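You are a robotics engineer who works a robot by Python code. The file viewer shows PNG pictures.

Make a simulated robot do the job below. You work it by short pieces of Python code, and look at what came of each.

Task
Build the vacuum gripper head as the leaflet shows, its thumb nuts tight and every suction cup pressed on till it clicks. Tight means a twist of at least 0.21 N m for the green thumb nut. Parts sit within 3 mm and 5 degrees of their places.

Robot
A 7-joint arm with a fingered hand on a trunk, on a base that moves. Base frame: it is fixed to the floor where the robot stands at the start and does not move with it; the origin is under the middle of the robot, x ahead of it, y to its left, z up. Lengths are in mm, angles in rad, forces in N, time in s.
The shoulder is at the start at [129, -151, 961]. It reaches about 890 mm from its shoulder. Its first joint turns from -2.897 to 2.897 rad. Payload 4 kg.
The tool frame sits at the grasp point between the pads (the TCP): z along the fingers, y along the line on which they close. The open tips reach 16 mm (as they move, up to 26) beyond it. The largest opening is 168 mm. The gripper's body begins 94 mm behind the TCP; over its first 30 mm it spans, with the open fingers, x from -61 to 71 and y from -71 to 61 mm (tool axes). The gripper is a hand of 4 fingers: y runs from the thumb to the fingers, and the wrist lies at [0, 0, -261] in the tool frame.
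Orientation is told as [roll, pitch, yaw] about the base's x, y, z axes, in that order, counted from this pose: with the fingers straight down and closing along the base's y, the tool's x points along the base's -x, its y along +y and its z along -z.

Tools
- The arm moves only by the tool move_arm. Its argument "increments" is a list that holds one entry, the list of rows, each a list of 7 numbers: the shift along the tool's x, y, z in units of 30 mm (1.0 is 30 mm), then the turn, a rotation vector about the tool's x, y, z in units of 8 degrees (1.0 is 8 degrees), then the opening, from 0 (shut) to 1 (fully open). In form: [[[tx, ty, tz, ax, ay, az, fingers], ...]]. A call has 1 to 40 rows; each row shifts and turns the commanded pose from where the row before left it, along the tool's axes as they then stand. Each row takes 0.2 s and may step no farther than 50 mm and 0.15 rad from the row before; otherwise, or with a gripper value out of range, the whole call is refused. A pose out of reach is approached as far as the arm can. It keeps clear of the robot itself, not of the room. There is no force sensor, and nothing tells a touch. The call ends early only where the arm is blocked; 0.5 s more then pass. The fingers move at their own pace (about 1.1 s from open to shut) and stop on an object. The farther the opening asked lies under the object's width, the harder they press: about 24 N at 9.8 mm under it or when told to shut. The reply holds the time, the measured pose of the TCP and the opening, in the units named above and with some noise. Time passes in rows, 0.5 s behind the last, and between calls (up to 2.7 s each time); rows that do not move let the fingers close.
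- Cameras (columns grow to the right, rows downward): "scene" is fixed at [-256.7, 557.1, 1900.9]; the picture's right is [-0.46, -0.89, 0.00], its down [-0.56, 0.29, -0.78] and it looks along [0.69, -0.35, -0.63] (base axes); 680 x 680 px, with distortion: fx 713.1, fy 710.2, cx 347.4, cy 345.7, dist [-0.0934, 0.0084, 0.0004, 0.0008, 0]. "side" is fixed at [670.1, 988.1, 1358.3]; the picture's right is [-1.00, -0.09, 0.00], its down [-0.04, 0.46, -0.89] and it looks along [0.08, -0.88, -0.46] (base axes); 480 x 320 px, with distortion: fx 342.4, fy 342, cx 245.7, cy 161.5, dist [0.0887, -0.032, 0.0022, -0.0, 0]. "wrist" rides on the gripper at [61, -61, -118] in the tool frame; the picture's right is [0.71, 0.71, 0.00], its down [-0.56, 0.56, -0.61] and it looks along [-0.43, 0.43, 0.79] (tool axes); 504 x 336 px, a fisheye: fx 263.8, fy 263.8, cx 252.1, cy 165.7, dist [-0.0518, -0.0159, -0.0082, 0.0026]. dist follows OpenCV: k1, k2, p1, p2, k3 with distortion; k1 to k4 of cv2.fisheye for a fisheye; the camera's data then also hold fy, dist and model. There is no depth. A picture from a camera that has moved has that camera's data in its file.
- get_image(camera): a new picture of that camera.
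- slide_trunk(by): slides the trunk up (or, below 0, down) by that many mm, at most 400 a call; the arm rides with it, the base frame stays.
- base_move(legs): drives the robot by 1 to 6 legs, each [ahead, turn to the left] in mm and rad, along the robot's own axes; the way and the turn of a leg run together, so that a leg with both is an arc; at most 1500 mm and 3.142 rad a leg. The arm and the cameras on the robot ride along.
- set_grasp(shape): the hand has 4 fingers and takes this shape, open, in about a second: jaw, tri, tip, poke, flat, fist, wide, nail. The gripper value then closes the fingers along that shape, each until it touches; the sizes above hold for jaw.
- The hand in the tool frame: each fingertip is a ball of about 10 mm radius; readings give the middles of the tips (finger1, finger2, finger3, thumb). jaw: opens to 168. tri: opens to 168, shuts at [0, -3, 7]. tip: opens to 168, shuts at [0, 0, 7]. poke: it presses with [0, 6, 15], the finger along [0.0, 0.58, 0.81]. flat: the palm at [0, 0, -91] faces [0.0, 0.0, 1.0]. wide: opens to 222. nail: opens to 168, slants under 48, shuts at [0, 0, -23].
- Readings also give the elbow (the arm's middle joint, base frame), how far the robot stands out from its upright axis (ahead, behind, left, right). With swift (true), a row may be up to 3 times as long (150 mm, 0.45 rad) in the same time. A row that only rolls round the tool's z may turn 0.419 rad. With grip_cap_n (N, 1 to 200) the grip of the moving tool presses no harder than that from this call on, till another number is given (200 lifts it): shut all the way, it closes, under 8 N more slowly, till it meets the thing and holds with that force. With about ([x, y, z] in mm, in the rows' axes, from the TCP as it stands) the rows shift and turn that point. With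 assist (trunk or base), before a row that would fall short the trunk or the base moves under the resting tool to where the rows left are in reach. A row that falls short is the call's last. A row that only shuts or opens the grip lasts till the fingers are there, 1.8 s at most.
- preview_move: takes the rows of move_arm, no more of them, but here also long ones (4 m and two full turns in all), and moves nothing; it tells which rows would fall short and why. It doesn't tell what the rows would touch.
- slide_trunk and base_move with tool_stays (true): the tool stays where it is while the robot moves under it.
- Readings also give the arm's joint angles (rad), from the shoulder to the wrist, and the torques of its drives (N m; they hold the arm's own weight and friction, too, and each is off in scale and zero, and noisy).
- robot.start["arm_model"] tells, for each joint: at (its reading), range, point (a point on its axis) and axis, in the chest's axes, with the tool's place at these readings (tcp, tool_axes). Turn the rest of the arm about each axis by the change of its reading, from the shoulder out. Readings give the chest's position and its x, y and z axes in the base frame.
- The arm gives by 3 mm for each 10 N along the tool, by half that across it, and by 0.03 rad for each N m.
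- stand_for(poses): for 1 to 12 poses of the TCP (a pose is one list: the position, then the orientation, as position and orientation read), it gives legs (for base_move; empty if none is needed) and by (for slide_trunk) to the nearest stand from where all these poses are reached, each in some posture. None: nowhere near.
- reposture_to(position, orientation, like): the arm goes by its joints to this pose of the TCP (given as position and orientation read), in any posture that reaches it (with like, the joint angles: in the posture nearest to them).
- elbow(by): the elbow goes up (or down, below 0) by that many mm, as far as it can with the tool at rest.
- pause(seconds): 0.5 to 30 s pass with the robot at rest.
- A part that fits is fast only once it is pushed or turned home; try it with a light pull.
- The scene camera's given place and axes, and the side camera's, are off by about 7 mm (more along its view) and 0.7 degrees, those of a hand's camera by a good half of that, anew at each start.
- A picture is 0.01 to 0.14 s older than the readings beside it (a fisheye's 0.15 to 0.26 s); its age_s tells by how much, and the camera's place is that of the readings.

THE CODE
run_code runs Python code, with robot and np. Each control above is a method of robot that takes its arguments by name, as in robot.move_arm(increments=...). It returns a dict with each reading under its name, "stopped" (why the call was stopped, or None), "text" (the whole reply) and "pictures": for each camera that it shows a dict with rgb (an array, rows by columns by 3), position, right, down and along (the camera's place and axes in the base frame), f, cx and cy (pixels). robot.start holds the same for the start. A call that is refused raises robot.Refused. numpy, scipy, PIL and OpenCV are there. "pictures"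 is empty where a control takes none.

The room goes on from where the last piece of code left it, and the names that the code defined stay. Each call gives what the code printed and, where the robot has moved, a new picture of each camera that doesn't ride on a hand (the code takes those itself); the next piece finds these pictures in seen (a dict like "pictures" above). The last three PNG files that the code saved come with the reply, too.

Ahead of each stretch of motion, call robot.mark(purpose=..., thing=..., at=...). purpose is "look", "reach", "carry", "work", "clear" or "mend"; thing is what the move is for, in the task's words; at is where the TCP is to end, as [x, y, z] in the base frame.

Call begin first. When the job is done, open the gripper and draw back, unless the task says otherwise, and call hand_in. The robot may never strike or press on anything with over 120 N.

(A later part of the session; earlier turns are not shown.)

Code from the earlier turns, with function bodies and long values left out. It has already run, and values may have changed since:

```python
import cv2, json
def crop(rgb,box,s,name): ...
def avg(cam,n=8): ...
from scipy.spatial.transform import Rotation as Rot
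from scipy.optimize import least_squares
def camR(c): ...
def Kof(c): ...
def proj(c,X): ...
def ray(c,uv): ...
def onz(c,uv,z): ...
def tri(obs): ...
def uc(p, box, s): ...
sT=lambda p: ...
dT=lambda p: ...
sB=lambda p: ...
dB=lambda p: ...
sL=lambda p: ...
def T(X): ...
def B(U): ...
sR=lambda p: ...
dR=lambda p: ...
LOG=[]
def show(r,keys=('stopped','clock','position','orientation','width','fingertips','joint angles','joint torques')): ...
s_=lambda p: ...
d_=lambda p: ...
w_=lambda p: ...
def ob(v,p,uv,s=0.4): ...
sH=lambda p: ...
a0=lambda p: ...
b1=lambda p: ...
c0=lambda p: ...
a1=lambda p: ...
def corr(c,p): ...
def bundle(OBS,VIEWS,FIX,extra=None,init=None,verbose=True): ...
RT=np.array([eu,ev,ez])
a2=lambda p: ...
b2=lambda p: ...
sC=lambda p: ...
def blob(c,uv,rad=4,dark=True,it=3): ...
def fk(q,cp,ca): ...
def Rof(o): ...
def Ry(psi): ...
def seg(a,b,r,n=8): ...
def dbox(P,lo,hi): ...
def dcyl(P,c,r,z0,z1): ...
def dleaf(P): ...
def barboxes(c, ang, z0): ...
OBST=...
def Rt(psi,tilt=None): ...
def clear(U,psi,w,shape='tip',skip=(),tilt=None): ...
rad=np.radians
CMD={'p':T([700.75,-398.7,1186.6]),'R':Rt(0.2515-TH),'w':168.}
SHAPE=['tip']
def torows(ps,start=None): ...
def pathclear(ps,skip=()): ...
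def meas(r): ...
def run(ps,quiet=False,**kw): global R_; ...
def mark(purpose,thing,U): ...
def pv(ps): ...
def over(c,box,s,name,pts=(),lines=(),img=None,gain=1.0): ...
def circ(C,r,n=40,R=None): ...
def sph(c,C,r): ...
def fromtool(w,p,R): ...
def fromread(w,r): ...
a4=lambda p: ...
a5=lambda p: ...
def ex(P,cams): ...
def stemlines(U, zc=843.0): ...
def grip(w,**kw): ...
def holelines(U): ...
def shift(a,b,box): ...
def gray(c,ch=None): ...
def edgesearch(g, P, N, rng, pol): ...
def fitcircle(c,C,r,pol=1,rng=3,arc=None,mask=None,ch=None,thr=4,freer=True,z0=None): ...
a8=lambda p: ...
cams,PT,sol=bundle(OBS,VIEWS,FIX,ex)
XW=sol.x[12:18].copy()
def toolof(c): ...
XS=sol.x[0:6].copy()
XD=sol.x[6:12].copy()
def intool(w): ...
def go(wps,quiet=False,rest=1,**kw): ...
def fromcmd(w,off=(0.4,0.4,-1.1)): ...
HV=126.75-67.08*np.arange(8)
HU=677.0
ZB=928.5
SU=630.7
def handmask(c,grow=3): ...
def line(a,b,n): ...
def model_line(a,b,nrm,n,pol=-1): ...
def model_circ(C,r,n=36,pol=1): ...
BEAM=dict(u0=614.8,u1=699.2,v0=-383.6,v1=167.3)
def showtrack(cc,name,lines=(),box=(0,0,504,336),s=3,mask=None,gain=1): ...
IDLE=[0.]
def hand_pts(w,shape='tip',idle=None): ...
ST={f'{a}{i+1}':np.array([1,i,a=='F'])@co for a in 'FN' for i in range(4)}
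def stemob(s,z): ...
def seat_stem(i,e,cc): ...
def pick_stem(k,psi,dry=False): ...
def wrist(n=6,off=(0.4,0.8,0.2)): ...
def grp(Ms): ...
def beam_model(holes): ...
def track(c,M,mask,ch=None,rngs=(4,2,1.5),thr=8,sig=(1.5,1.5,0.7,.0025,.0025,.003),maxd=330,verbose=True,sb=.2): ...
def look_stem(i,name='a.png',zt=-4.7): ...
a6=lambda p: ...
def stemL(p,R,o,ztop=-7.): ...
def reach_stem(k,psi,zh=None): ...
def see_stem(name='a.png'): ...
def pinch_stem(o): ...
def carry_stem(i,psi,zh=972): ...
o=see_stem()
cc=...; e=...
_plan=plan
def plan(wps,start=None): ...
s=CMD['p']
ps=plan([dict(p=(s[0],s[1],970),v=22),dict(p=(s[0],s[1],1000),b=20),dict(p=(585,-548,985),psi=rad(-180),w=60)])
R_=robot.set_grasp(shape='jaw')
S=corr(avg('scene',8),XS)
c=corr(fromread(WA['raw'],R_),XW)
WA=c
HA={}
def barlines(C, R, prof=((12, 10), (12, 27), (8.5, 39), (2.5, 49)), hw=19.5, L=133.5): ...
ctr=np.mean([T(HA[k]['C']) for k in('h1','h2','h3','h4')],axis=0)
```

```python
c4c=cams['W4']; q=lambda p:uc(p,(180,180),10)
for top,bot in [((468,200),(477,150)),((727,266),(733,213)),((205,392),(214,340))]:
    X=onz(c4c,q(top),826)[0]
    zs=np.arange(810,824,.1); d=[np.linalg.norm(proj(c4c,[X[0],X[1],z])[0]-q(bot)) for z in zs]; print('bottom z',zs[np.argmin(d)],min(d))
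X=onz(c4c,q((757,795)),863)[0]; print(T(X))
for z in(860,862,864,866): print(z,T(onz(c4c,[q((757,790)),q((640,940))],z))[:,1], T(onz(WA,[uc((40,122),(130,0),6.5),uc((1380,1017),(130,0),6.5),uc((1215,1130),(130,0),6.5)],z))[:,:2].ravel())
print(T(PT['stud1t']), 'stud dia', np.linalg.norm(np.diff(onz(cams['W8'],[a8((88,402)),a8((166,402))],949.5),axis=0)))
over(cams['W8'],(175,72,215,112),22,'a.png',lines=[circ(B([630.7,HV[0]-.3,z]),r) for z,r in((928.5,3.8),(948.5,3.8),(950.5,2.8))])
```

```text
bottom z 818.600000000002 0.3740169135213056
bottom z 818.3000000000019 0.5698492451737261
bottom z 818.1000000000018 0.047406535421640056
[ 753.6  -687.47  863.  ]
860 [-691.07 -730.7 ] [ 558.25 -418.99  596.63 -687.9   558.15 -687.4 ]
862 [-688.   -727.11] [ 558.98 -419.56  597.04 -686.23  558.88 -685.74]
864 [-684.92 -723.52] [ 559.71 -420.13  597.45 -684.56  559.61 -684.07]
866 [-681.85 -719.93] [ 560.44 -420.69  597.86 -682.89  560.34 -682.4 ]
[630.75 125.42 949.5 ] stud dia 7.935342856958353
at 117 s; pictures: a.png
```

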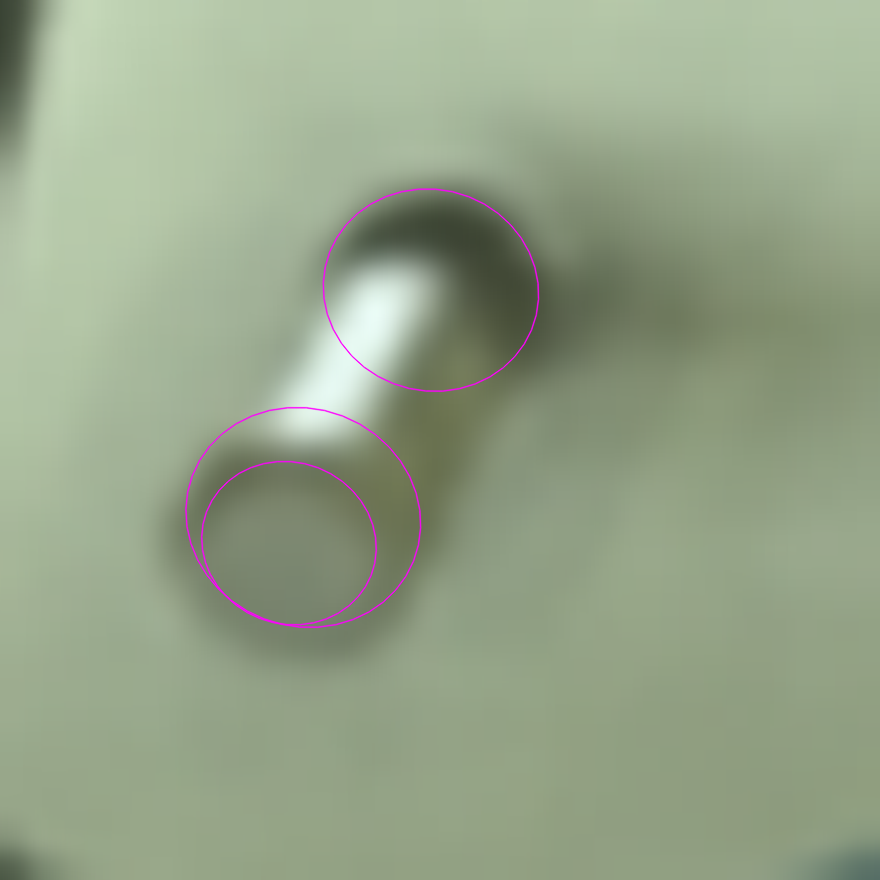

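```python
PROF=((12.3,8),(12.3,28),(3.5,44.5))
def barboxes(c,ang,z0):
    def f(P):
        q=P-np.array([c[0],c[1],z0]); ca,sa=np.cos(ang),np.sin(ang); q=np.c_[q[:,0]*ca+q[:,1]*sa,-q[:,0]*sa+q[:,1]*ca,q[:,2]]
        ds=[dbox(q,(-19.5,-133.5,0),(19.5,133.5,8))]
        for v in(-100.6,100.6): ds.append(dbox(q,(-60.5,v-14,0),(0,v+14,8)))
        for v in(-134.1,-67.05,0,67.05,134.1):
            for hw,zt in((12.3,28),(10.1,32.1),(7.9,36.3),(5.7,40.4),(3.5,44.5)): ds.append(dbox(q,(-19.5,max(v-hw,-133.5),0),(19.5,min(v+hw,133.5),zt)))
        return np.min(ds,axis=0)
    return f
OBST.update(barA=barboxes((577.3,-552.4),0,818),barB=barboxes((820,-706.5),-np.pi/2,818))
g=np.array([576.6,-552.4,855.])
ps=plan([dict(p=(g[0],g[1],915),w=54,v=16),dict(p=g,v=20)]); ps+=[dict(ps[-1])]
pv(ps); print([q['w'] for q in ps],clear(g,rad(-180),54,'jaw'))
mark('reach','white bar',g); run(ps)
WB=wrist(8,off=(0,0,0)); over(WB,(0,0,504,336),3,'a.png')
```

```text
9 (4.6, 'barA', 7) every row is in reach
fingertips at the last pose, as now bent (base frame): [[788.0, -367.0, 850.0], [719.0, -479.0, 849.0], [606.0, -415.0, 850.0], [673.0, -302.0, 849.0]]
[np.float64(144.04831476739574), np.float64(119.41140167945682), np.float64(94.77448859151775), np.float64(70.1375755035788), np.float64(54.0), np.float64(54.0), np.float64(54.0), np.float64(54.0), np.float64(54.0)] (5, 'barA')
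t=118.9 rows=9 cmd=[ 576.6 -552.4  855. ] err=[ 1.65 -1.67  4.2 ] rot=[-6.   -5.   -0.12] w=68.9 tips=[[34.2, -0.3, 6.2], [0.1, 61.6, 6.1], [-34.8, 0.6, 5.8], [0.2, -42.7, 5.3]] q=[1.576, -1.461, 0.209, 2.389, 0.005, 0.538, 1.452] tq=[-0.34, -0.18, -4.64, -1.93, -0.14, -0.15, 0.01] trunk=5.0
at 119 s; pictures: scene, side, a.png
```

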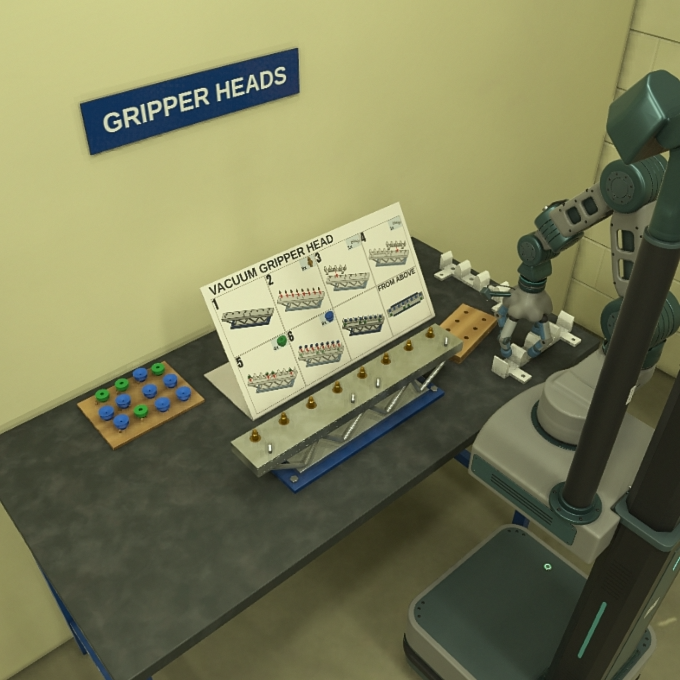

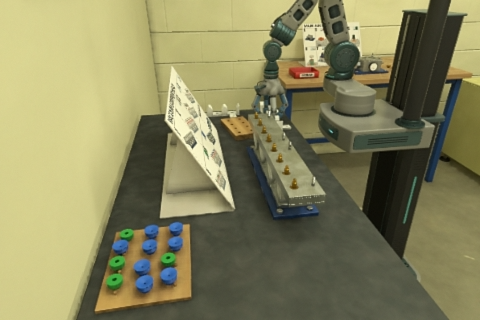

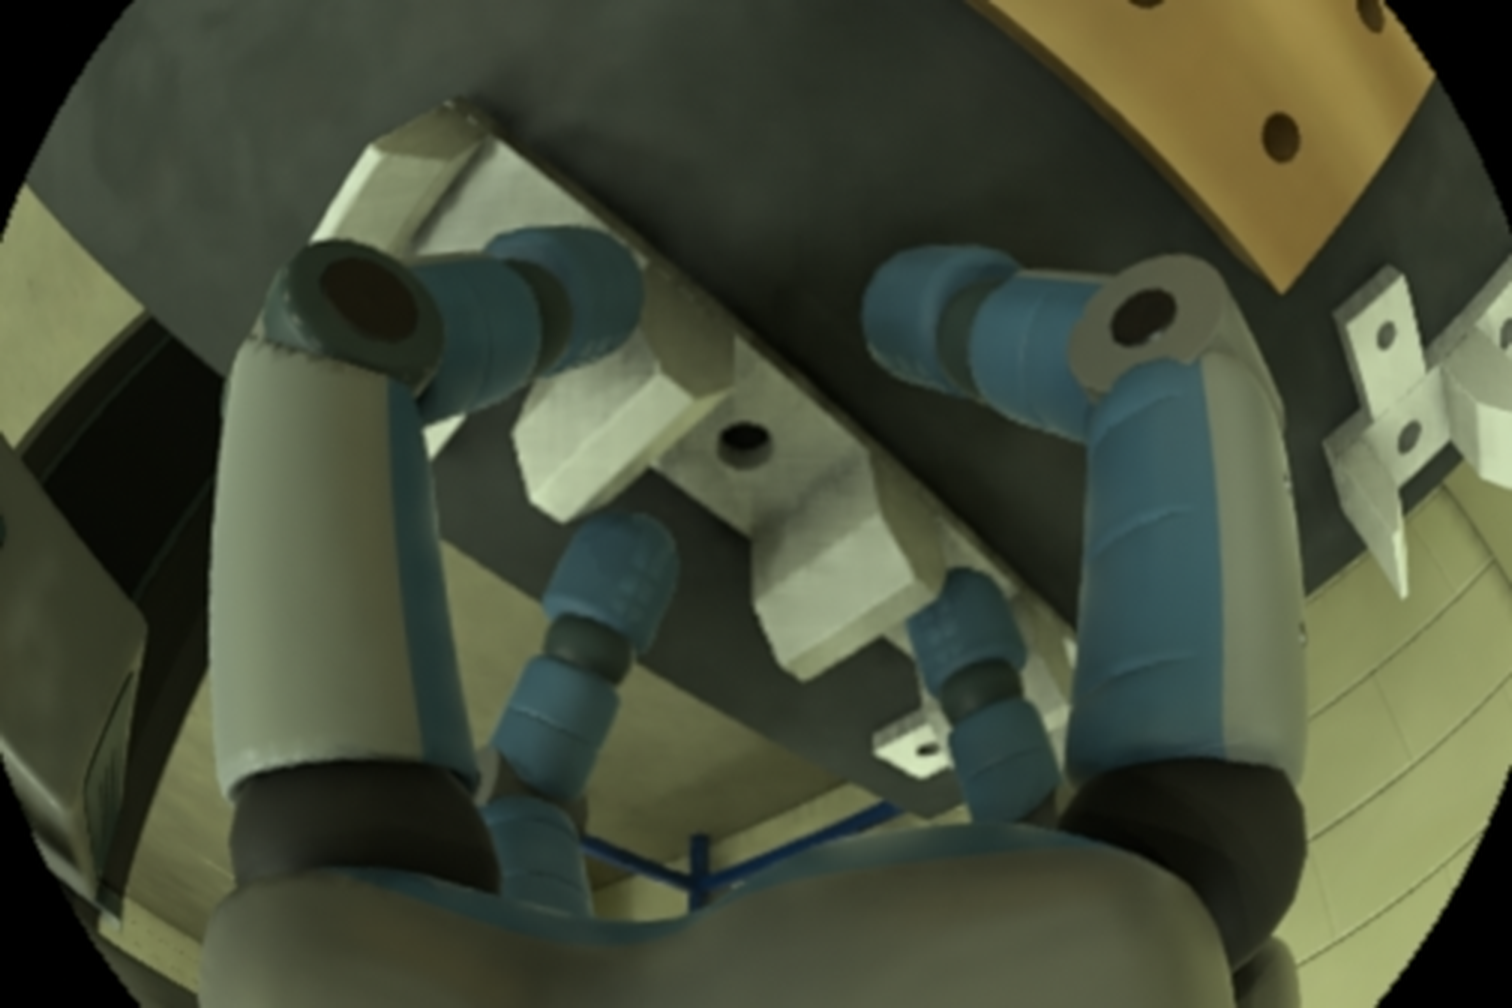

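```python
c=corr(fromread(WB['raw'],R_),XW)
for k,uv,rr in [('h2',(745,445),6.2),('e2',(928,750),4.2)]:
    f=fitcircle(c,onz(c,w_(uv),826)[0],rr,rng=2); print(k,T(f['C']),round(f['r'],2),f['n'],round(f['rms'],2))
S=corr(avg('scene',8),XS); over(S,(470,290,600,400),9,'b.png',gain=1.1)
print(T(onz(S,[[520,376]],826)))
print([ (x['clock'],x['width']) for x in LOG[-3:]]); print(R_['text'])
```

```text
h2 [ 563.09 -564.38  826.  ] 6.42 72 0.12
e2 [ 518.   -697.79  826.  ] 3.87 72 0.07
[[ 520.64 -489.62  826.  ]]
[(115.7, 58.1), (116.6, 165.7), (118.9, 68.9)]
clock: 118.9
position: [698.8, -391.2, 859.2]
orientation: [0.006, 0.005, -2.888]
width: 68.9
shape: jaw
fingertips: [[34.2, -0.3, 6.2], [0.1, 61.6, 6.1], [-34.8, 0.6, 5.8], [0.2, -42.7, 5.3]]
joint angles: [1.576, -1.461, 0.209, 2.389, 0.005, 0.538, 1.452]
joint torques: [-0.34, -0.18, -4.64, -1.93, -0.14, -0.15, 0.01]
elbow: [519.4, -409.9, 1349.4]
joints allow a turn about the tool's z of: [1.571, -4.363]
trunk travel left (down, up): [-585.0, 5.0]
robot x, y, heading: [333.2, -280.1, 0.25]
stands out: [410.0, 255.0, 267.0, 292.0]
chest position: [331.5, -279.1, 1097.8]
chest axes: [[0.9684, 0.2494, 0.0005], [-0.2494, 0.9684, -0.0004], [-0.0006, 0.0002, 1.0]]
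at 119 s; pictures: b.png
```

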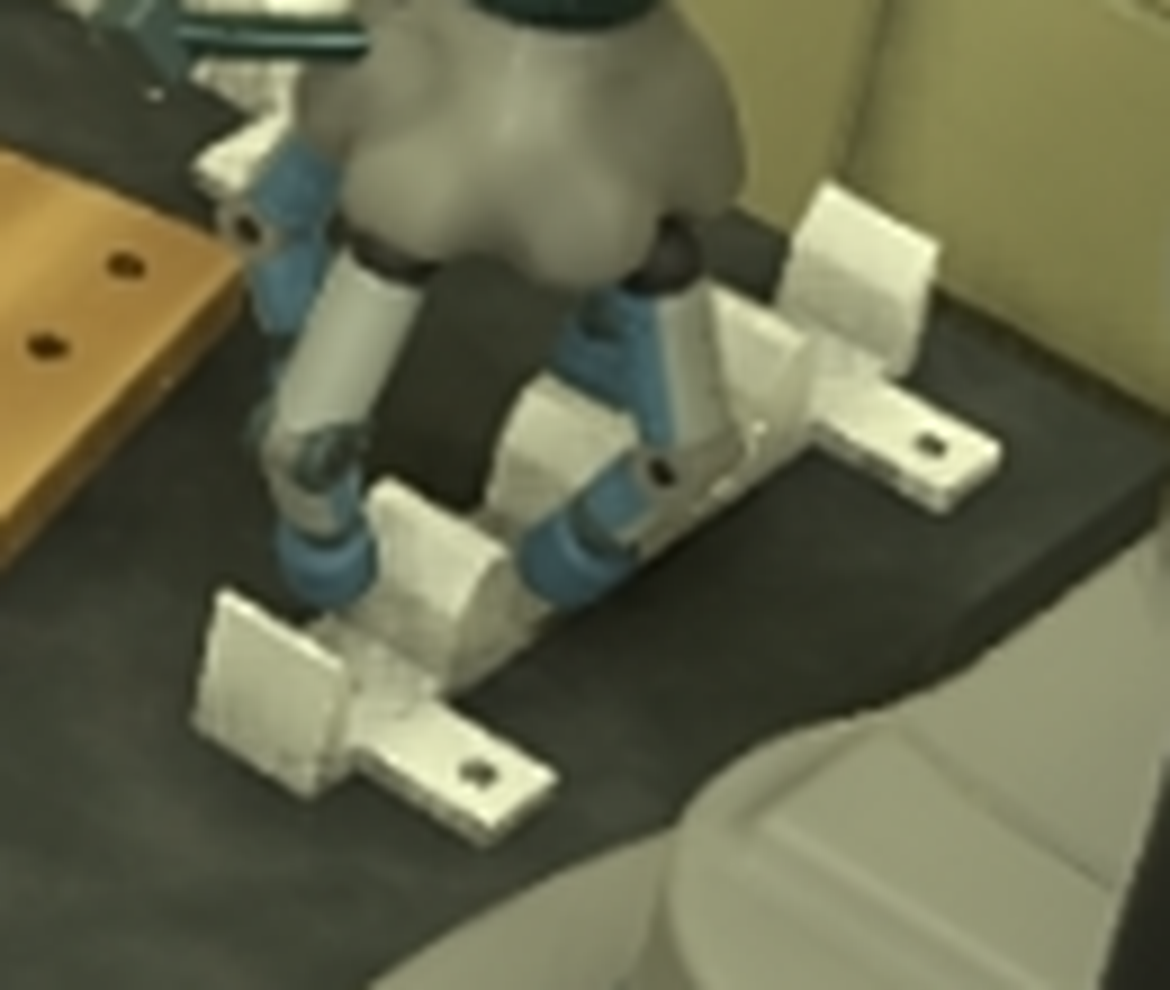

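```python
print(T(onz(S,[uc((478,773),(470,290),9),uc((930,443),(470,290),9)],826)))
mark('mend','white bar',(562.5,-597,900))
grip(110)
s=CMD['p']
go([dict(p=(s[0],s[1],898),v=14,b=10),dict(p=(562.5,-597,902),v=20)],rest=0)
grip(52)
WB=wrist(8,off=(0,0,0)); over(WB,(0,0,504,336),3,'a.png'); print(R_['chest position'])
```

```text
[[ 517.78 -495.79  826.  ]
 [ 519.62 -697.69  826.  ]]
t=120.4 rows=1 cmd=[ 576.6 -552.4  855. ] err=[-0.25  0.99  0.5 ] rot=[ 2.   -2.    0.89] w=110.4 tips=[[63.2, 0.2, 7.2], [-0.2, 65.5, 6.3], [-64.1, -0.6, 6.4], [-0.6, -65.0, 7.2]] q=[1.576, -1.454, 0.223, 2.391, -0.002, 0.525, 1.447] tq=[-0.43, 0.19, -8.74, -4.29, -0.08, -0.01, -0.01] trunk=5.0
t=122.1 rows=6 cmd=[ 562.5 -597.   902. ] err=[ 0.18 -0.76  1.1 ] rot=[ 2.   -2.    0.89] w=110.3 tips=[[63.2, 0.2, 7.2], [0.5, 65.3, 5.3], [-64.1, -0.6, 6.4], [-0.6, -65.0, 7.2]] q=[1.641, -1.351, 0.086, 2.339, -0.003, 0.716, 1.281] tq=[-0.9, 0.02, -7.65, -5.59, 0.04, -0.09, 0.0] trunk=5.0
t=123.6 rows=1 cmd=[ 562.5 -597.   902. ] err=[ 0.5  -0.74  0.8 ] rot=[ 2.   -2.    0.89] w=51.4 tips=[[32.2, -0.1, 5.4], [-0.5, 32.4, 4.6], [-32.4, -0.2, 5.3], [-0.1, -33.1, 6.4]] q=[1.639, -1.351, 0.087, 2.34, -0.002, 0.714, 1.281] tq=[-0.26, 0.08, -7.97, -5.34, -0.07, -0.01, -0.02] trunk=5.0
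[333.3, -279.7, 1098.0]
at 124 s; pictures: scene, side, a.png
```

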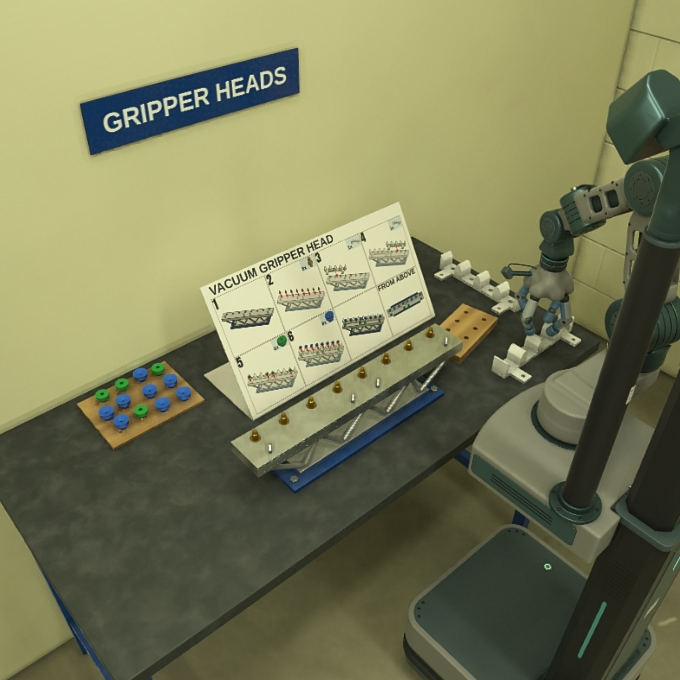

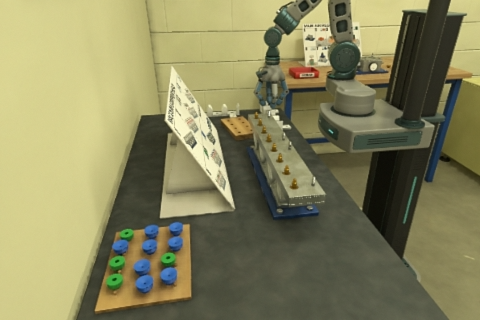

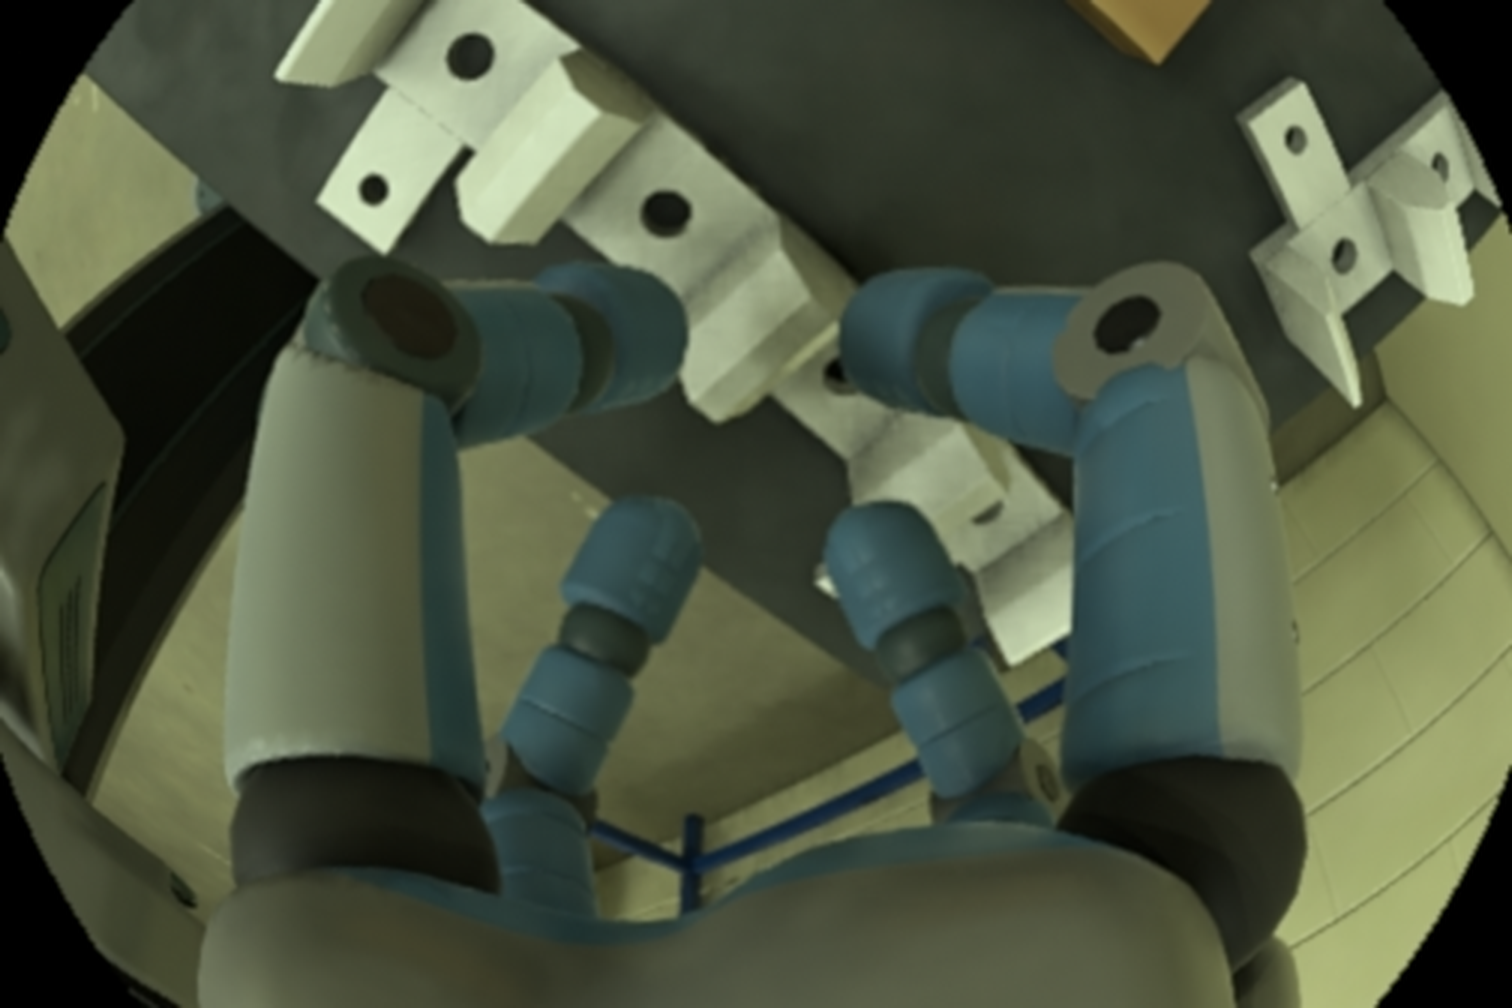

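```python
def bar_inside(q):
    y=q[:,1]; z=q[:,2]; x=q[:,0]
    ins=(np.abs(x)<19.5)&(np.abs(y)<133.5)&(z>0)&(z<8)
    dy=np.abs(y-np.round(y/67.05)*67.05); hw=np.interp(z,[28,44.5],[12.3,3.5])
    ins|=(np.abs(x)<19.5)&(np.abs(y)<133.5)&(z>0)&(z<44.5)&(dy<hw)
    ins|=(x>-60.5)&(x<0)&(np.abs(np.abs(y)-100.6)<14)&(z>0)&(z<8)
    return ins
def bar_model():
    Ms=[model_circ((0,y,8),6.2,40) for y in(-100.6,-33.55,33.55,100.6)]+[model_circ((-46.3,y,8),4.15,32) for y in(-100.6,100.6)]
    Ms.append(np.vstack([model_line((19.5,y-19,8),(19.5,y+19,8),(1,0,0),14) for y in(-100.6,-33.55,33.55,100.6)]))
    Ms.append(np.vstack([model_line((-19.5,y-19,8),(-19.5,y+19,8),(-1,0,0),14) for y in(-33.55,33.55)]))
    Ms.append(np.vstack([model_line((-60.5,y-12,8),(-60.5,y+12,8),(-1,0,0),12) for y in(-100.6,100.6)]))
    Ms.append(np.vstack([model_line((-58,y+s*14,8),(-24,y+s*14,8),(0,s,0),12) for y in(-100.6,100.6) for s in(1,-1)]))
    return grp(Ms)
BM=bar_model()
def track_obj(c,M,p0,R0_,mask,sig=(3,3,.5,.004,.004,.02),rngs=(6,3,1.5),thr=8,inside=None,ch=None,sb=.25,verbose=True):
    g=gray(c,ch); G=M[:,7].astype(int); ng=G.max()+1; x=np.zeros(6+ng); sg=np.r_[sig,np.full(ng,sb)]; p0=np.array(p0,float)
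    pose=lambda x:(p0+R0_@x[:3],R0_@Rot.from_rotvec(x[3:6]).as_matrix())
    for rg in rngs:
        p,R=pose(x); X=p+M[:,:3]@R.T; Nw=M[:,3:6]@R.T; P=proj(c,X); Tn=proj(c,X+np.cross(Nw,R[:,2])*.1)-P; Tn/=np.linalg.norm(Tn,axis=1)[:,None]; N=np.c_[Tn[:,1],-Tn[:,0]]
        N*=np.sign(((proj(c,X+Nw*.1)-P)*N).sum(1))[:,None]
        ok=(P[:,0]>5)&(P[:,0]<mask.shape[1]-6)&(P[:,1]>5)&(P[:,1]<mask.shape[0]-6)&((X-c['position'])@c['along']>20)
        ok[ok]&=~mask[np.round(P[ok,1]).astype(int),np.round(P[ok,0]).astype(int)]
        if inside is not None:
            cb=R.T@(c['position']-p); d=cb-M[:,:3]; d/=np.linalg.norm(d,axis=1)[:,None]
            for o in([0,0,.1],[1.5,0,.1],[-1.5,0,.1],[0,1.5,.1],[0,-1.5,.1]):
                for t in np.arange(2,70,1.5): ok&=~inside(M[:,:3]+o+d*t)
        off,st=edgesearch(g,P[ok],N[ok],rg,M[ok,6]); good=st>thr; idx=np.where(ok)[0][good]; Q=P[idx]+N[idx]*off[good,None]
        def ef(x):
            p,R=pose(x); return ((proj(c,p+M[idx,:3]@R.T)-Q)*N[idx]).sum(1)+x[6:][G[idx]]*2
        sc=0.25*max(1,rg/1.5)
        def f(x):
            e=ef(x)/sc; e=np.sign(e)*np.sqrt(np.log1p(e*e))*0.5
            return np.r_[e,x/sg]
        s=least_squares(f,x,x_scale=sg); x=s.x
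    p,R=pose(x); e=ef(x); sd=np.sqrt(np.diag(np.linalg.inv(s.jac.T@s.jac)))
    if verbose: print('obj n',len(idx),'med',np.median(np.abs(e)).round(2),'d',x[:3],'rot',x[3:6]*1000,'sd',sd[:3],sd[3:6]*1000,'bias',x[6:])
    out=dict(c); out.update(Q=Q,e=e,op=p,oR=R); return out
def handmask(c,grow=2):
    tips=R_['fingertips']; m=np.zeros((336,504),np.uint8); ct=intool(c['raw']); pts=[]
    for t in tips:
        t=np.array(t); d=t*[1,1,0]; d=d/np.linalg.norm(d); rr=np.hypot(t[0],t[1]); k=d*(44+0.37*max(rr-5,0))+[0,0,-36-0.0015*(rr-13)**2]; a=(t-k)/np.linalg.norm(t-k)
        pts+=seg(d*43+[0,0,-91],k,14,8)+seg(k,t-a*12,12.5,6)+seg(t-a*14,t-a*2,14,4)
    for x,y,z,rr in pts: cv2.fillPoly(m,[np.round(proj(ct,sph(ct,np.array([x,y,z]),rr))).astype(np.int32)],1)
    m[272:,:]=1; yy,xx=np.mgrid[:336,:504]; m[np.hypot(xx-252,yy-166)>255]=1
    return cv2.dilate(m,np.ones((2*grow+1,2*grow+1),np.uint8))>0
RB=np.diag([1.,-1,-1])   # bar axes in the tool frame
def barlinesT(p,R):
    return [p+(L@RT.T)@R.T for L in barlines((0,0,-2),np.eye(3),prof=((12.3,10),(12.3,30),(7.9,38.25),(3.5,46.5)))]
ct=intool(WB['raw']); m=handmask(WB)
ob_=track_obj(ct,BM,[1.0,0.5,902.5-818],RB,m,sig=(3,3,1.5,.004,.004,.02),inside=bar_inside)
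print(ob_['op'],Rot.from_matrix(ob_['oR']@RB.T).as_rotvec()*1000)
t=dict(ob_); t['f64']=np.where(m[...,None],ob_['f64']*0.6+[40,0,0],ob_['f64']); showtrack(t,'a.png',lines=barlinesT(ob_['op'],ob_['oR']))
```

```text
obj n 181 med 0.05 d [-0.95  0.91  0.38] rot [ 0.6  -0.96  5.48] sd [0.19 0.07 0.45] [3.55 3.39 1.52] bias [-0.   -0.    0.11  0.14 -0.    0.19 -0.05 -0.12 -0.02  0.06]
[ 0.05 -0.41 84.12] [ 0.6   0.96 -5.48]
at 124 s; pictures: a.png
```

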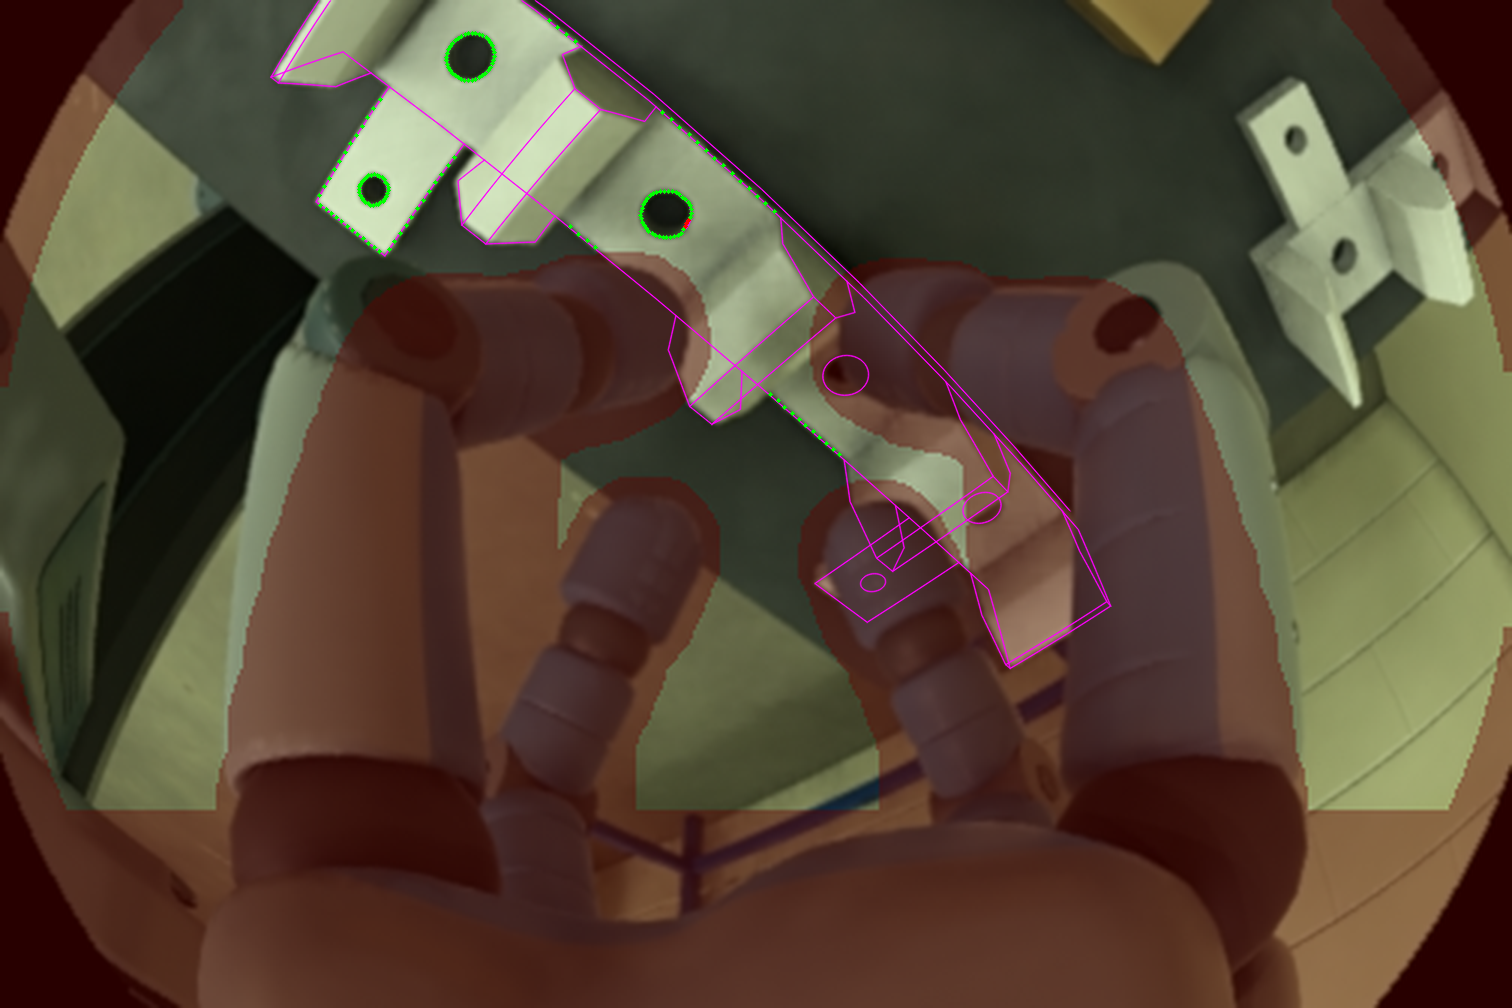

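```python
# knuckle places from the pictures: the thumb's joint disc lies in the plane x=13
for nm,uv,t in(('open',(308,281),93),('w36',(455,337),27),('w6',(528,383),13),('w52',(410,316),33),('w69',(368,297),42.7)):
    d=ray(ct,w_(uv))[0]; print(nm,t,ct['position']+d*(13-ct['position'][0])/d[0])
s=CMD['p']; g=np.array([s[0]-0.3,s[1]+0.4,855.])
mark('reach','white bar',g)
go([dict(p=g,v=13)],rest=0)
assert meas(R_)[0][2]-855<2.5
grip(0,grip_cap_n=22)
WC=wrist(8,off=(0,0,0)); ct=intool(WC['raw']); m=handmask(WC)
ob_=track_obj(ct,BM,[0,0,37.],RB,m,sig=(3,3,1.0,.004,.004,.02),inside=bar_inside)
print(ob_['op'],Rot.from_matrix(ob_['oR']@RB.T).as_rotvec()*1000); showtrack(ob_,'a.png',lines=barlinesT(ob_['op'],ob_['oR']))
```

```text
open 93 [ 13.   -74.03 -53.58]
w36 27 [ 13.   -58.18 -45.55]
w6 13 [ 13.   -48.64 -43.97]
w52 33 [ 13.   -63.44 -47.57]
w69 42.7 [ 13.   -68.21 -49.49]
t=124.8 rows=4 cmd=[ 562.2 -596.6  855. ] err=[-0.25 -1.18  0.3 ] rot=[2.   0.   0.89] w=51.0 tips=[[35.5, -0.2, 7.5], [0.9, 34.7, 5.4], [-34.9, -0.4, 6.8], [0.7, -34.7, 6.5]] q=[1.621, -1.328, 0.23, 2.382, -0.002, 0.529, 1.278] tq=[-0.54, 0.47, -8.9, -4.56, 0.02, -0.07, -0.04] trunk=5.0
t=126.3 rows=1 cmd=[ 562.2 -596.6  855. ] err=[-0.49 -1.32  0.7 ] rot=[ 0.   -2.    0.89] w=28.4 tips=[[28.1, 0.6, 6.1], [0.4, 18.7, 7.7], [-26.2, -0.6, 5.7], [0.0, -21.9, 6.5]] q=[1.621, -1.33, 0.229, 2.384, -0.002, 0.529, 1.278] tq=[-0.52, -0.02, -8.8, -4.45, -0.16, -0.06, 0.02] trunk=5.0
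obj n 160 med 0.06 d [ 0.28 -0.13  0.45] rot [ 0.47 -1.05  5.84] sd [0.17 0.09 0.29] [2.04 3.18 1.52] bias [ 0.   -0.    0.17  0.23  0.    0.27 -0.17 -0.   -0.04  0.04]
[ 0.28  0.13 36.55] [ 0.47  1.05 -5.84]
at 126 s; pictures: scene, side, a.png
```

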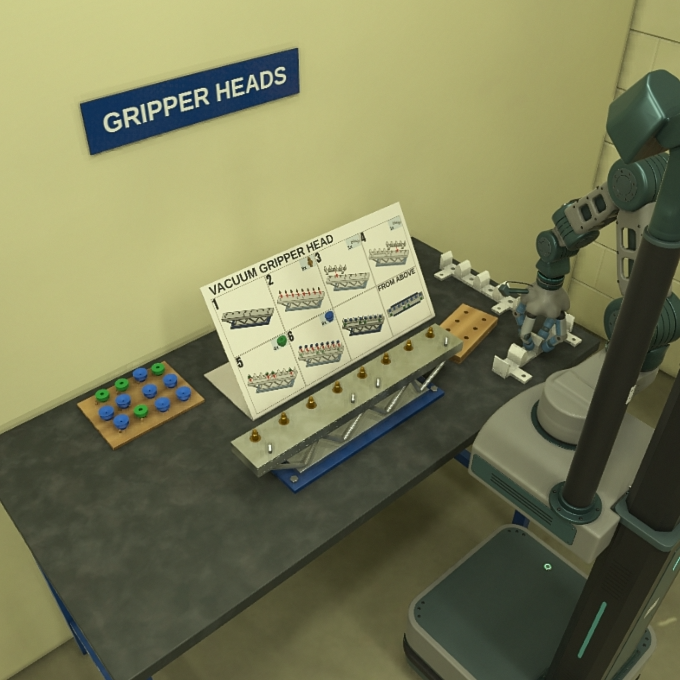

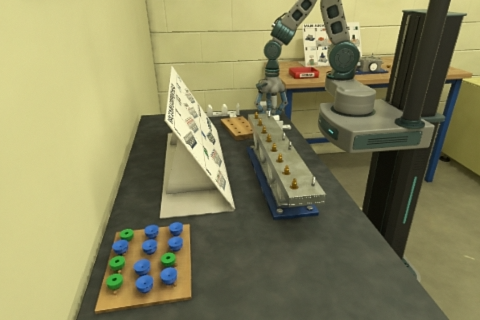

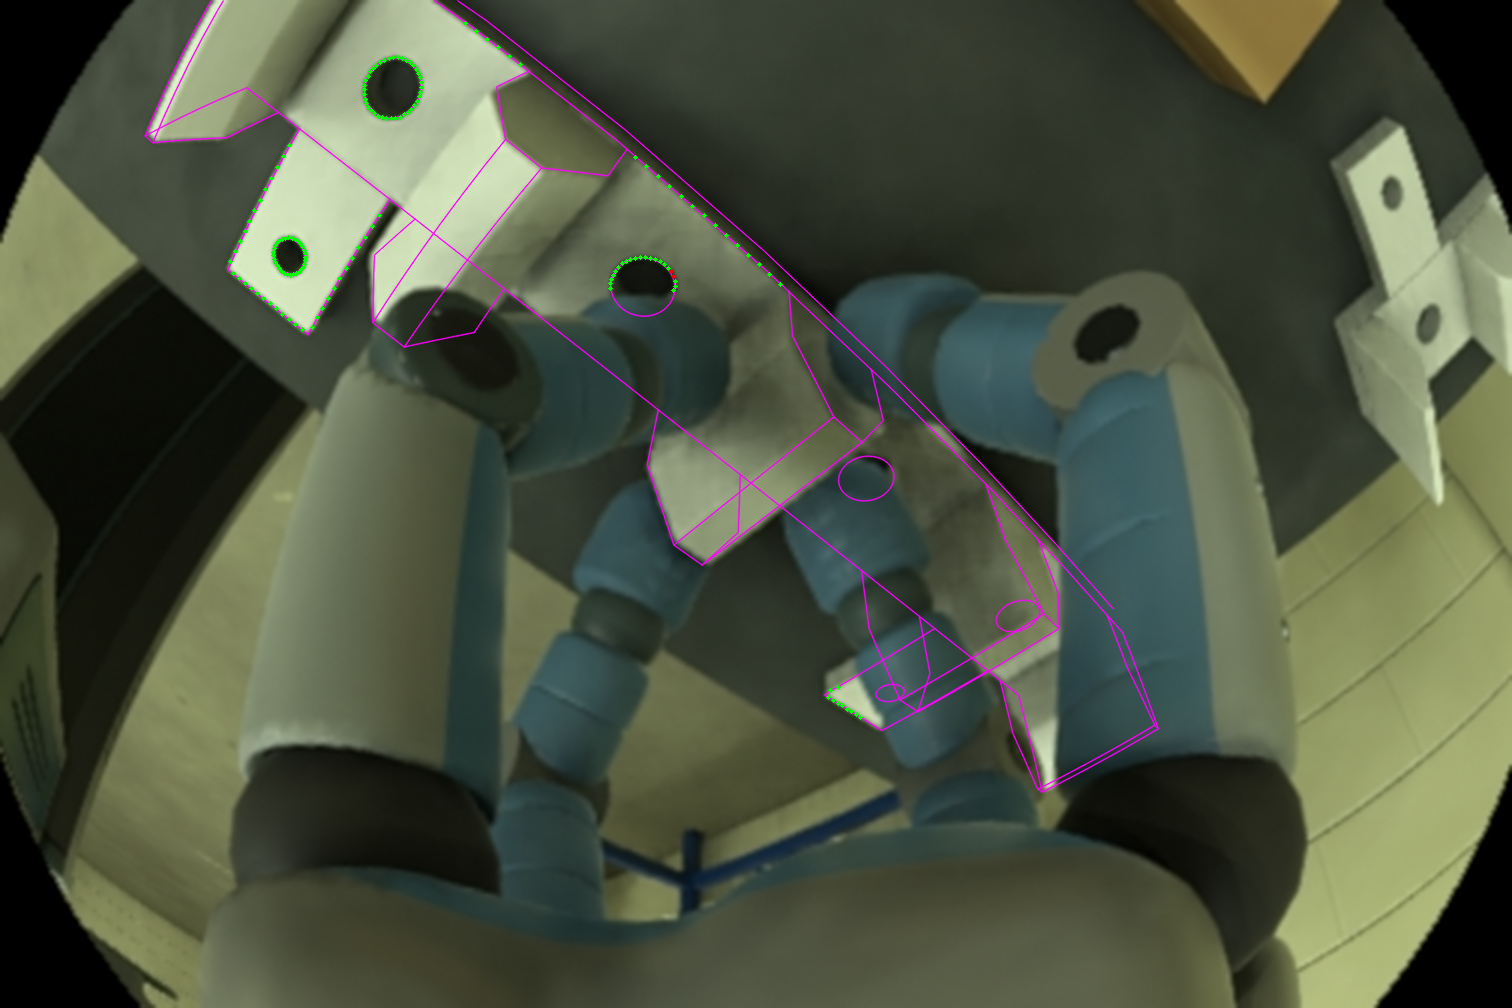

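```python
def knuckle(t): return np.interp(t,[10,13,27,33,43,65,94,125],[47,48.6,58,62,68,74,75,86]),np.interp(t,[10,13,27,33,43,65,94,125],[-44,-44,-45.5,-47.5,-49.5,-53,-54,-58])
def hand_pts(w,shape='tip',idle=None):
    idle=IDLE[0] if idle is None else idle
    pts=[]; t=max(w,6)/2+9
    def fing(d,t,tz=7):
        d=np.array(d,float); k,kz=knuckle(t); kn=d*k+[0,0,kz]; tp=d*t+[0,0,tz]; a=(tp-kn)/np.linalg.norm(tp-kn)
        return seg(d*44+[0,0,-91],kn,12.5,5)+seg(kn,tp-a*18,10.5,5)+seg(tp-a*11,tp-a*2,12.3,3)
    for s in(1,-1):
        pts+=fing([0,s,0],t)
        pts+=fing([s,0,0],124-27*idle,-13+19*idle) if shape=='tip' else fing([s,0,0],t)
        pts+=[(s*38,0,-118,25),(0,s*38,-118,25)]
    pts+=[(64,-64,-130,18),(0,0,-170,45),(0,0,-220,50),(0,0,-270,65)]
    return np.array(pts)
def handmask(c,grow=2):
    tips=R_['fingertips']; m=np.zeros((336,504),np.uint8); ct=intool(c['raw']); pts=[]
    for t in tips:
        t=np.array(t); d=t*[1,1,0]; d=d/np.linalg.norm(d); k,kz=knuckle(np.hypot(t[0],t[1])); k=d*k+[0,0,kz]; a=(t-k)/np.linalg.norm(t-k)
        pts+=seg(d*43+[0,0,-91],k,14,8)+[(*k,16)]+seg(k,t-a*12,12,6)+seg(t-a*14,t-a*2,13.5,4)
    for x,y,z,rr in pts: cv2.fillPoly(m,[np.round(proj(ct,sph(ct,np.array([x,y,z]),rr))).astype(np.int32)],1)
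    m[272:,:]=1; yy,xx=np.mgrid[:336,:504]; m[np.hypot(xx-252,yy-166)>265]=1
    return cv2.dilate(m,np.ones((2*grow+1,2*grow+1),np.uint8))>0
OBST.pop('barA',None)
for k in list(OBST):
    if k in ST: OBST.pop(k)
VL=(HV[1]+HV[2])/2; VR=(HV[5]+HV[6])/2
s=CMD['p']; h=np.array([HU-0.6,VL-0.8,1003.]); PB=rad(-180)-0.0058-0.001
ps=plan([dict(p=s+[0,0,15],v=8),dict(p=(s[0]+10,s[1],1000),v=35,b=50),dict(p=(690,-470,1022),b=60,v=40),dict(p=(h[0],h[1],1022),psi=PB,b=15,v=40),dict(p=h,v=10)]); ps+=[dict(ps[-1])]
pv(ps)
mark('carry','white bar',(h[0],h[1],966)); run(ps)
WD=wrist(8); ct=intool(WD['raw']); m=handmask(WD)
ob_=track_obj(ct,BM,[0.3,0.1,36.8],RB,m,sig=(2,2,1.0,.01,.01,.02),rngs=(3,2,1.5),inside=bar_inside)
print(ob_['op'],Rot.from_matrix(ob_['oR']@RB.T).as_rotvec()*1000); showtrack(ob_,'a.png'); print(R_['chest position'])
```

```text
26 (36.9, 'p2', 25) every row is in reach
fingertips at the last pose, as now bent (base frame): [[675.0, 200.0, 998.0], [652.0, 175.0, 997.0], [622.0, 187.0, 998.0], [642.0, 215.0, 998.0]]
t=132.3 rows=26 cmd=[ 676.4    25.33 1003.  ] err=[-1.55 -1.65  0.3 ] rot=[-2.98  2.02 -2.3 ] w=28.7 tips=[[26.0, -0.2, 6.1], [0.4, 17.7, 6.2], [-24.0, -0.4, 5.5], [0.3, -19.7, 5.1]] q=[0.26, -1.384, 0.62, 1.176, 0.003, 1.349, 2.7] tq=[0.12, -0.35, -17.35, -7.77, 0.04, -0.12, 0.01] trunk=5.0
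obj n 111 med 0.06 d [-0.17  0.59  0.15] rot [9.91 2.84 6.58] sd [0.27 0.22 0.52] [3.83 7.32 3.13] bias [-0.    0.    0.06  0.22 -0.    0.31 -0.06  0.    0.05  0.11]
[ 0.13 -0.49 36.65] [ 9.91 -2.84 -6.58]
[332.7, -279.7, 1100.6]
at 132 s; pictures: scene, side, a.png
```

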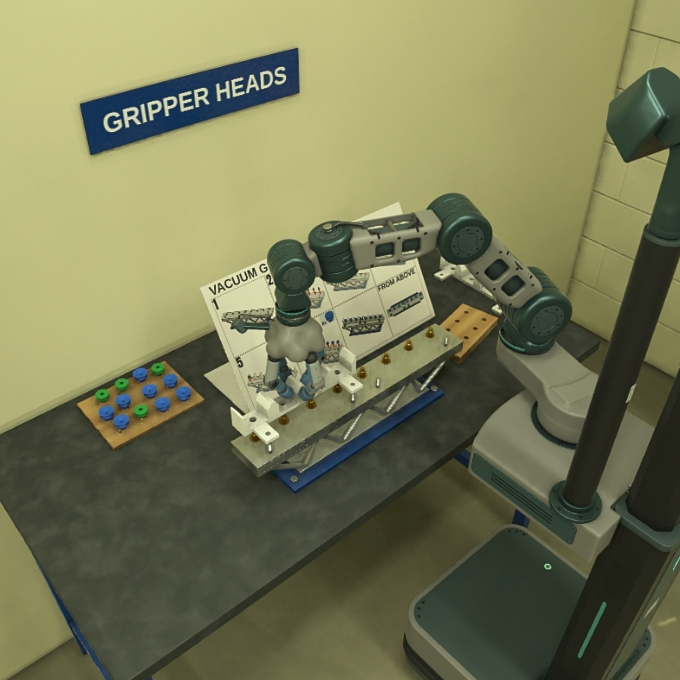

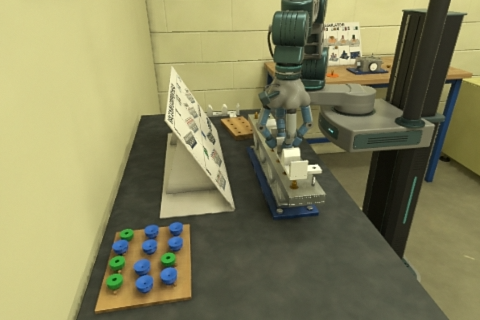

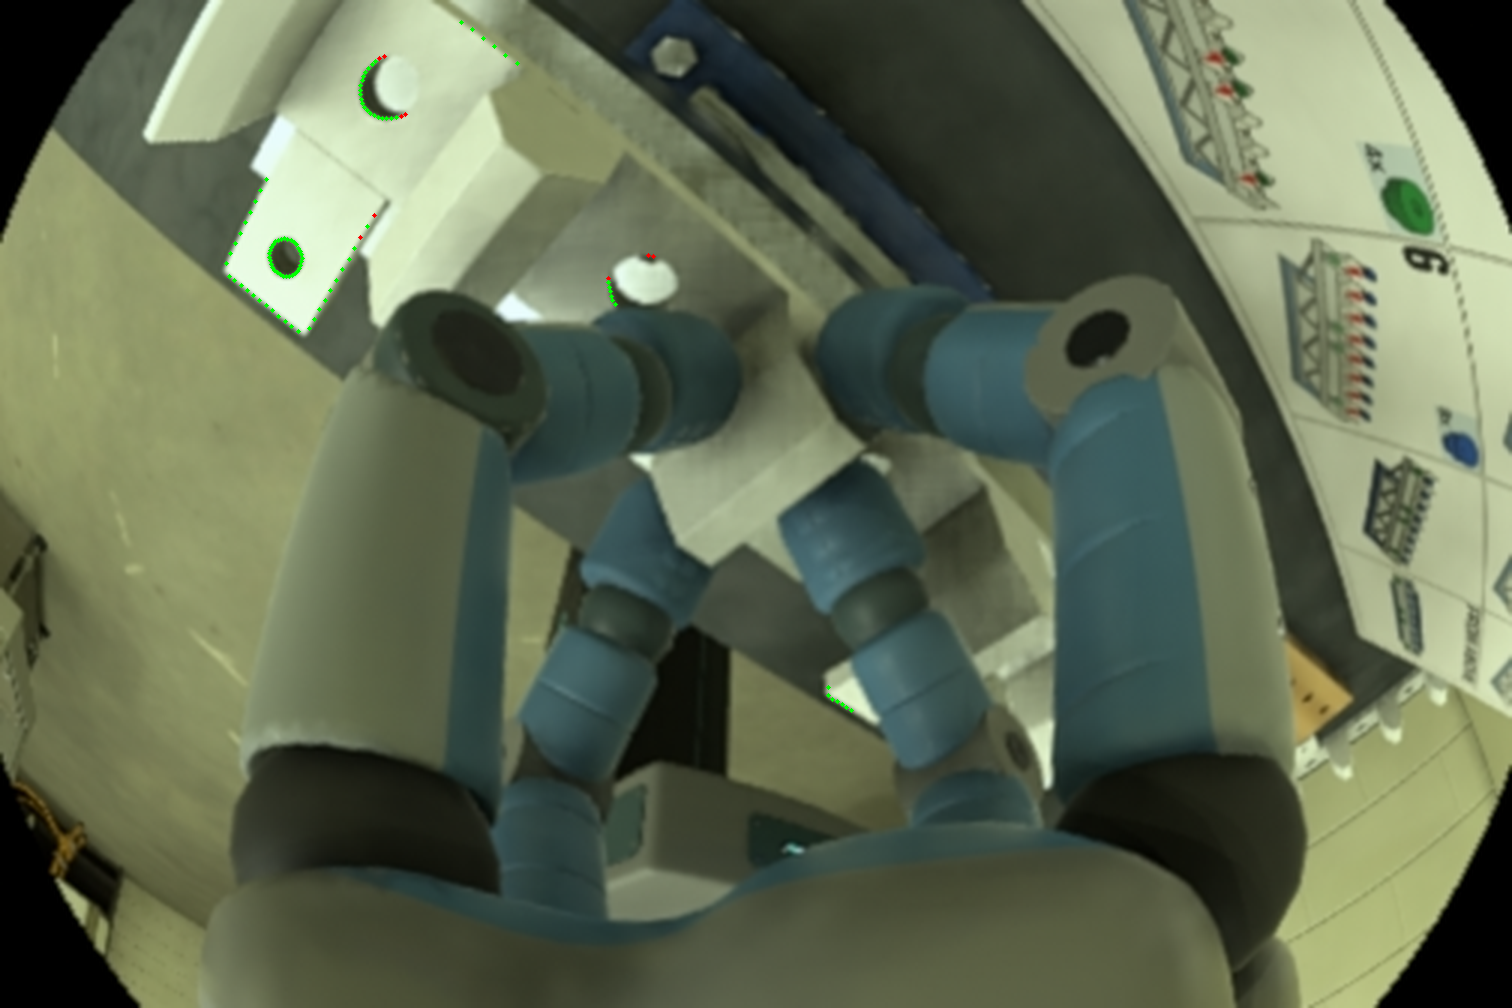

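```python
def barmask(ct,p,R,grow=2):
    m=np.zeros((336,504),np.uint8)
    def box(P):
        # convex piece, cut into slices because of the fisheye
        cv2.fillConvexPoly(m,cv2.convexHull(np.round(proj(ct,p+np.array(P,float)@R.T)).astype(np.int32)),1)
    ys=np.linspace(-133.5,133.5,21)
    for a,b in zip(ys[:-1],ys[1:]): box([(x,y,z) for x in(-19.5,0,19.5) for y in(a,b) for z in(0,8)])
    for y in(-100.6,100.6): box([(x,y+s*14,z) for x in(-60.5,-40,-19) for s in(1,-1) for z in(0,8)])
    for y0 in(-134.1,-67.05,0,67.05,134.1): box([(x,np.clip(y0+s*a,-133.5,133.5),z) for x in(-19.5,0,19.5) for s in(1,-1) for a,z in PROF])
    return cv2.dilate(m,np.ones((2*grow+1,2*grow+1),np.uint8))>0
def beam_model2():
    b=BEAM; return grp([model_line((b['u0']+.2,b['v0']+2,ZB),(b['u0']+.2,b['v1']-2,ZB),(-1,0,0),400),model_line((b['u1'],b['v0']+2,ZB),(b['u1'],b['v1']-2,ZB),(1,0,0),200),
      model_line((b['u0']+2,b['v1'],ZB),(b['u1']-2,b['v1'],ZB),(0,1,0),60),model_line((b['u0']+2,b['v0'],ZB),(b['u1']-2,b['v0'],ZB),(0,-1,0),60)])
m2=m|barmask(ct,ob_['op'],ob_['oR'])
cc=track(WD,beam_model2(),m2,sig=(1.5,1.5,.6,.003,.003,.003)); showtrack(cc,'a.png',box=(60,0,400,260),s=4)
S=corr(avg('scene',16),XS); D=corr(avg('side',16),XD)
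pb=cc['U']+cc['RT']@ob_['op']; Rb=cc['RT']@ob_['oR']; print('bar centre',pb-[HU,VL,ZB],Rot.from_matrix(Rb).as_rotvec()*1000)
ears=[pb+Rb@[-46.3,y,8] for y in(100.6,-100.6)]
L=[circ(B(e),4.2) for e in ears]+[(circ(B([SU,HV[i],z]),3.9),(0,255,0)) for i in(0,3) for z in(928.5,951.5)]
over(S,(250,415,290,460),22,'b.png',lines=L); over(D,(285,150,330,200),20,'c.png',lines=L)
print([e-[SU,HV[i],ZB] for e,i in zip(ears,(0,3))])
```

```text
track n 58 med 0.05 vis-cmd [1.75 1.18 0.13] rot [-4.66 -0.46 -1.09] sd [0.38 0.61 0.54] bias [ 0.01 -0.01 -0.02  0.  ]
bar centre [ 1.3   0.69 37.98] [ 5.26  2.34 -1.31]
[array([ 1.45,  0.69, 46.61]), array([ 1.18,  0.73, 45.56])]
at 132 s; pictures: a.png, b.png, c.png
```

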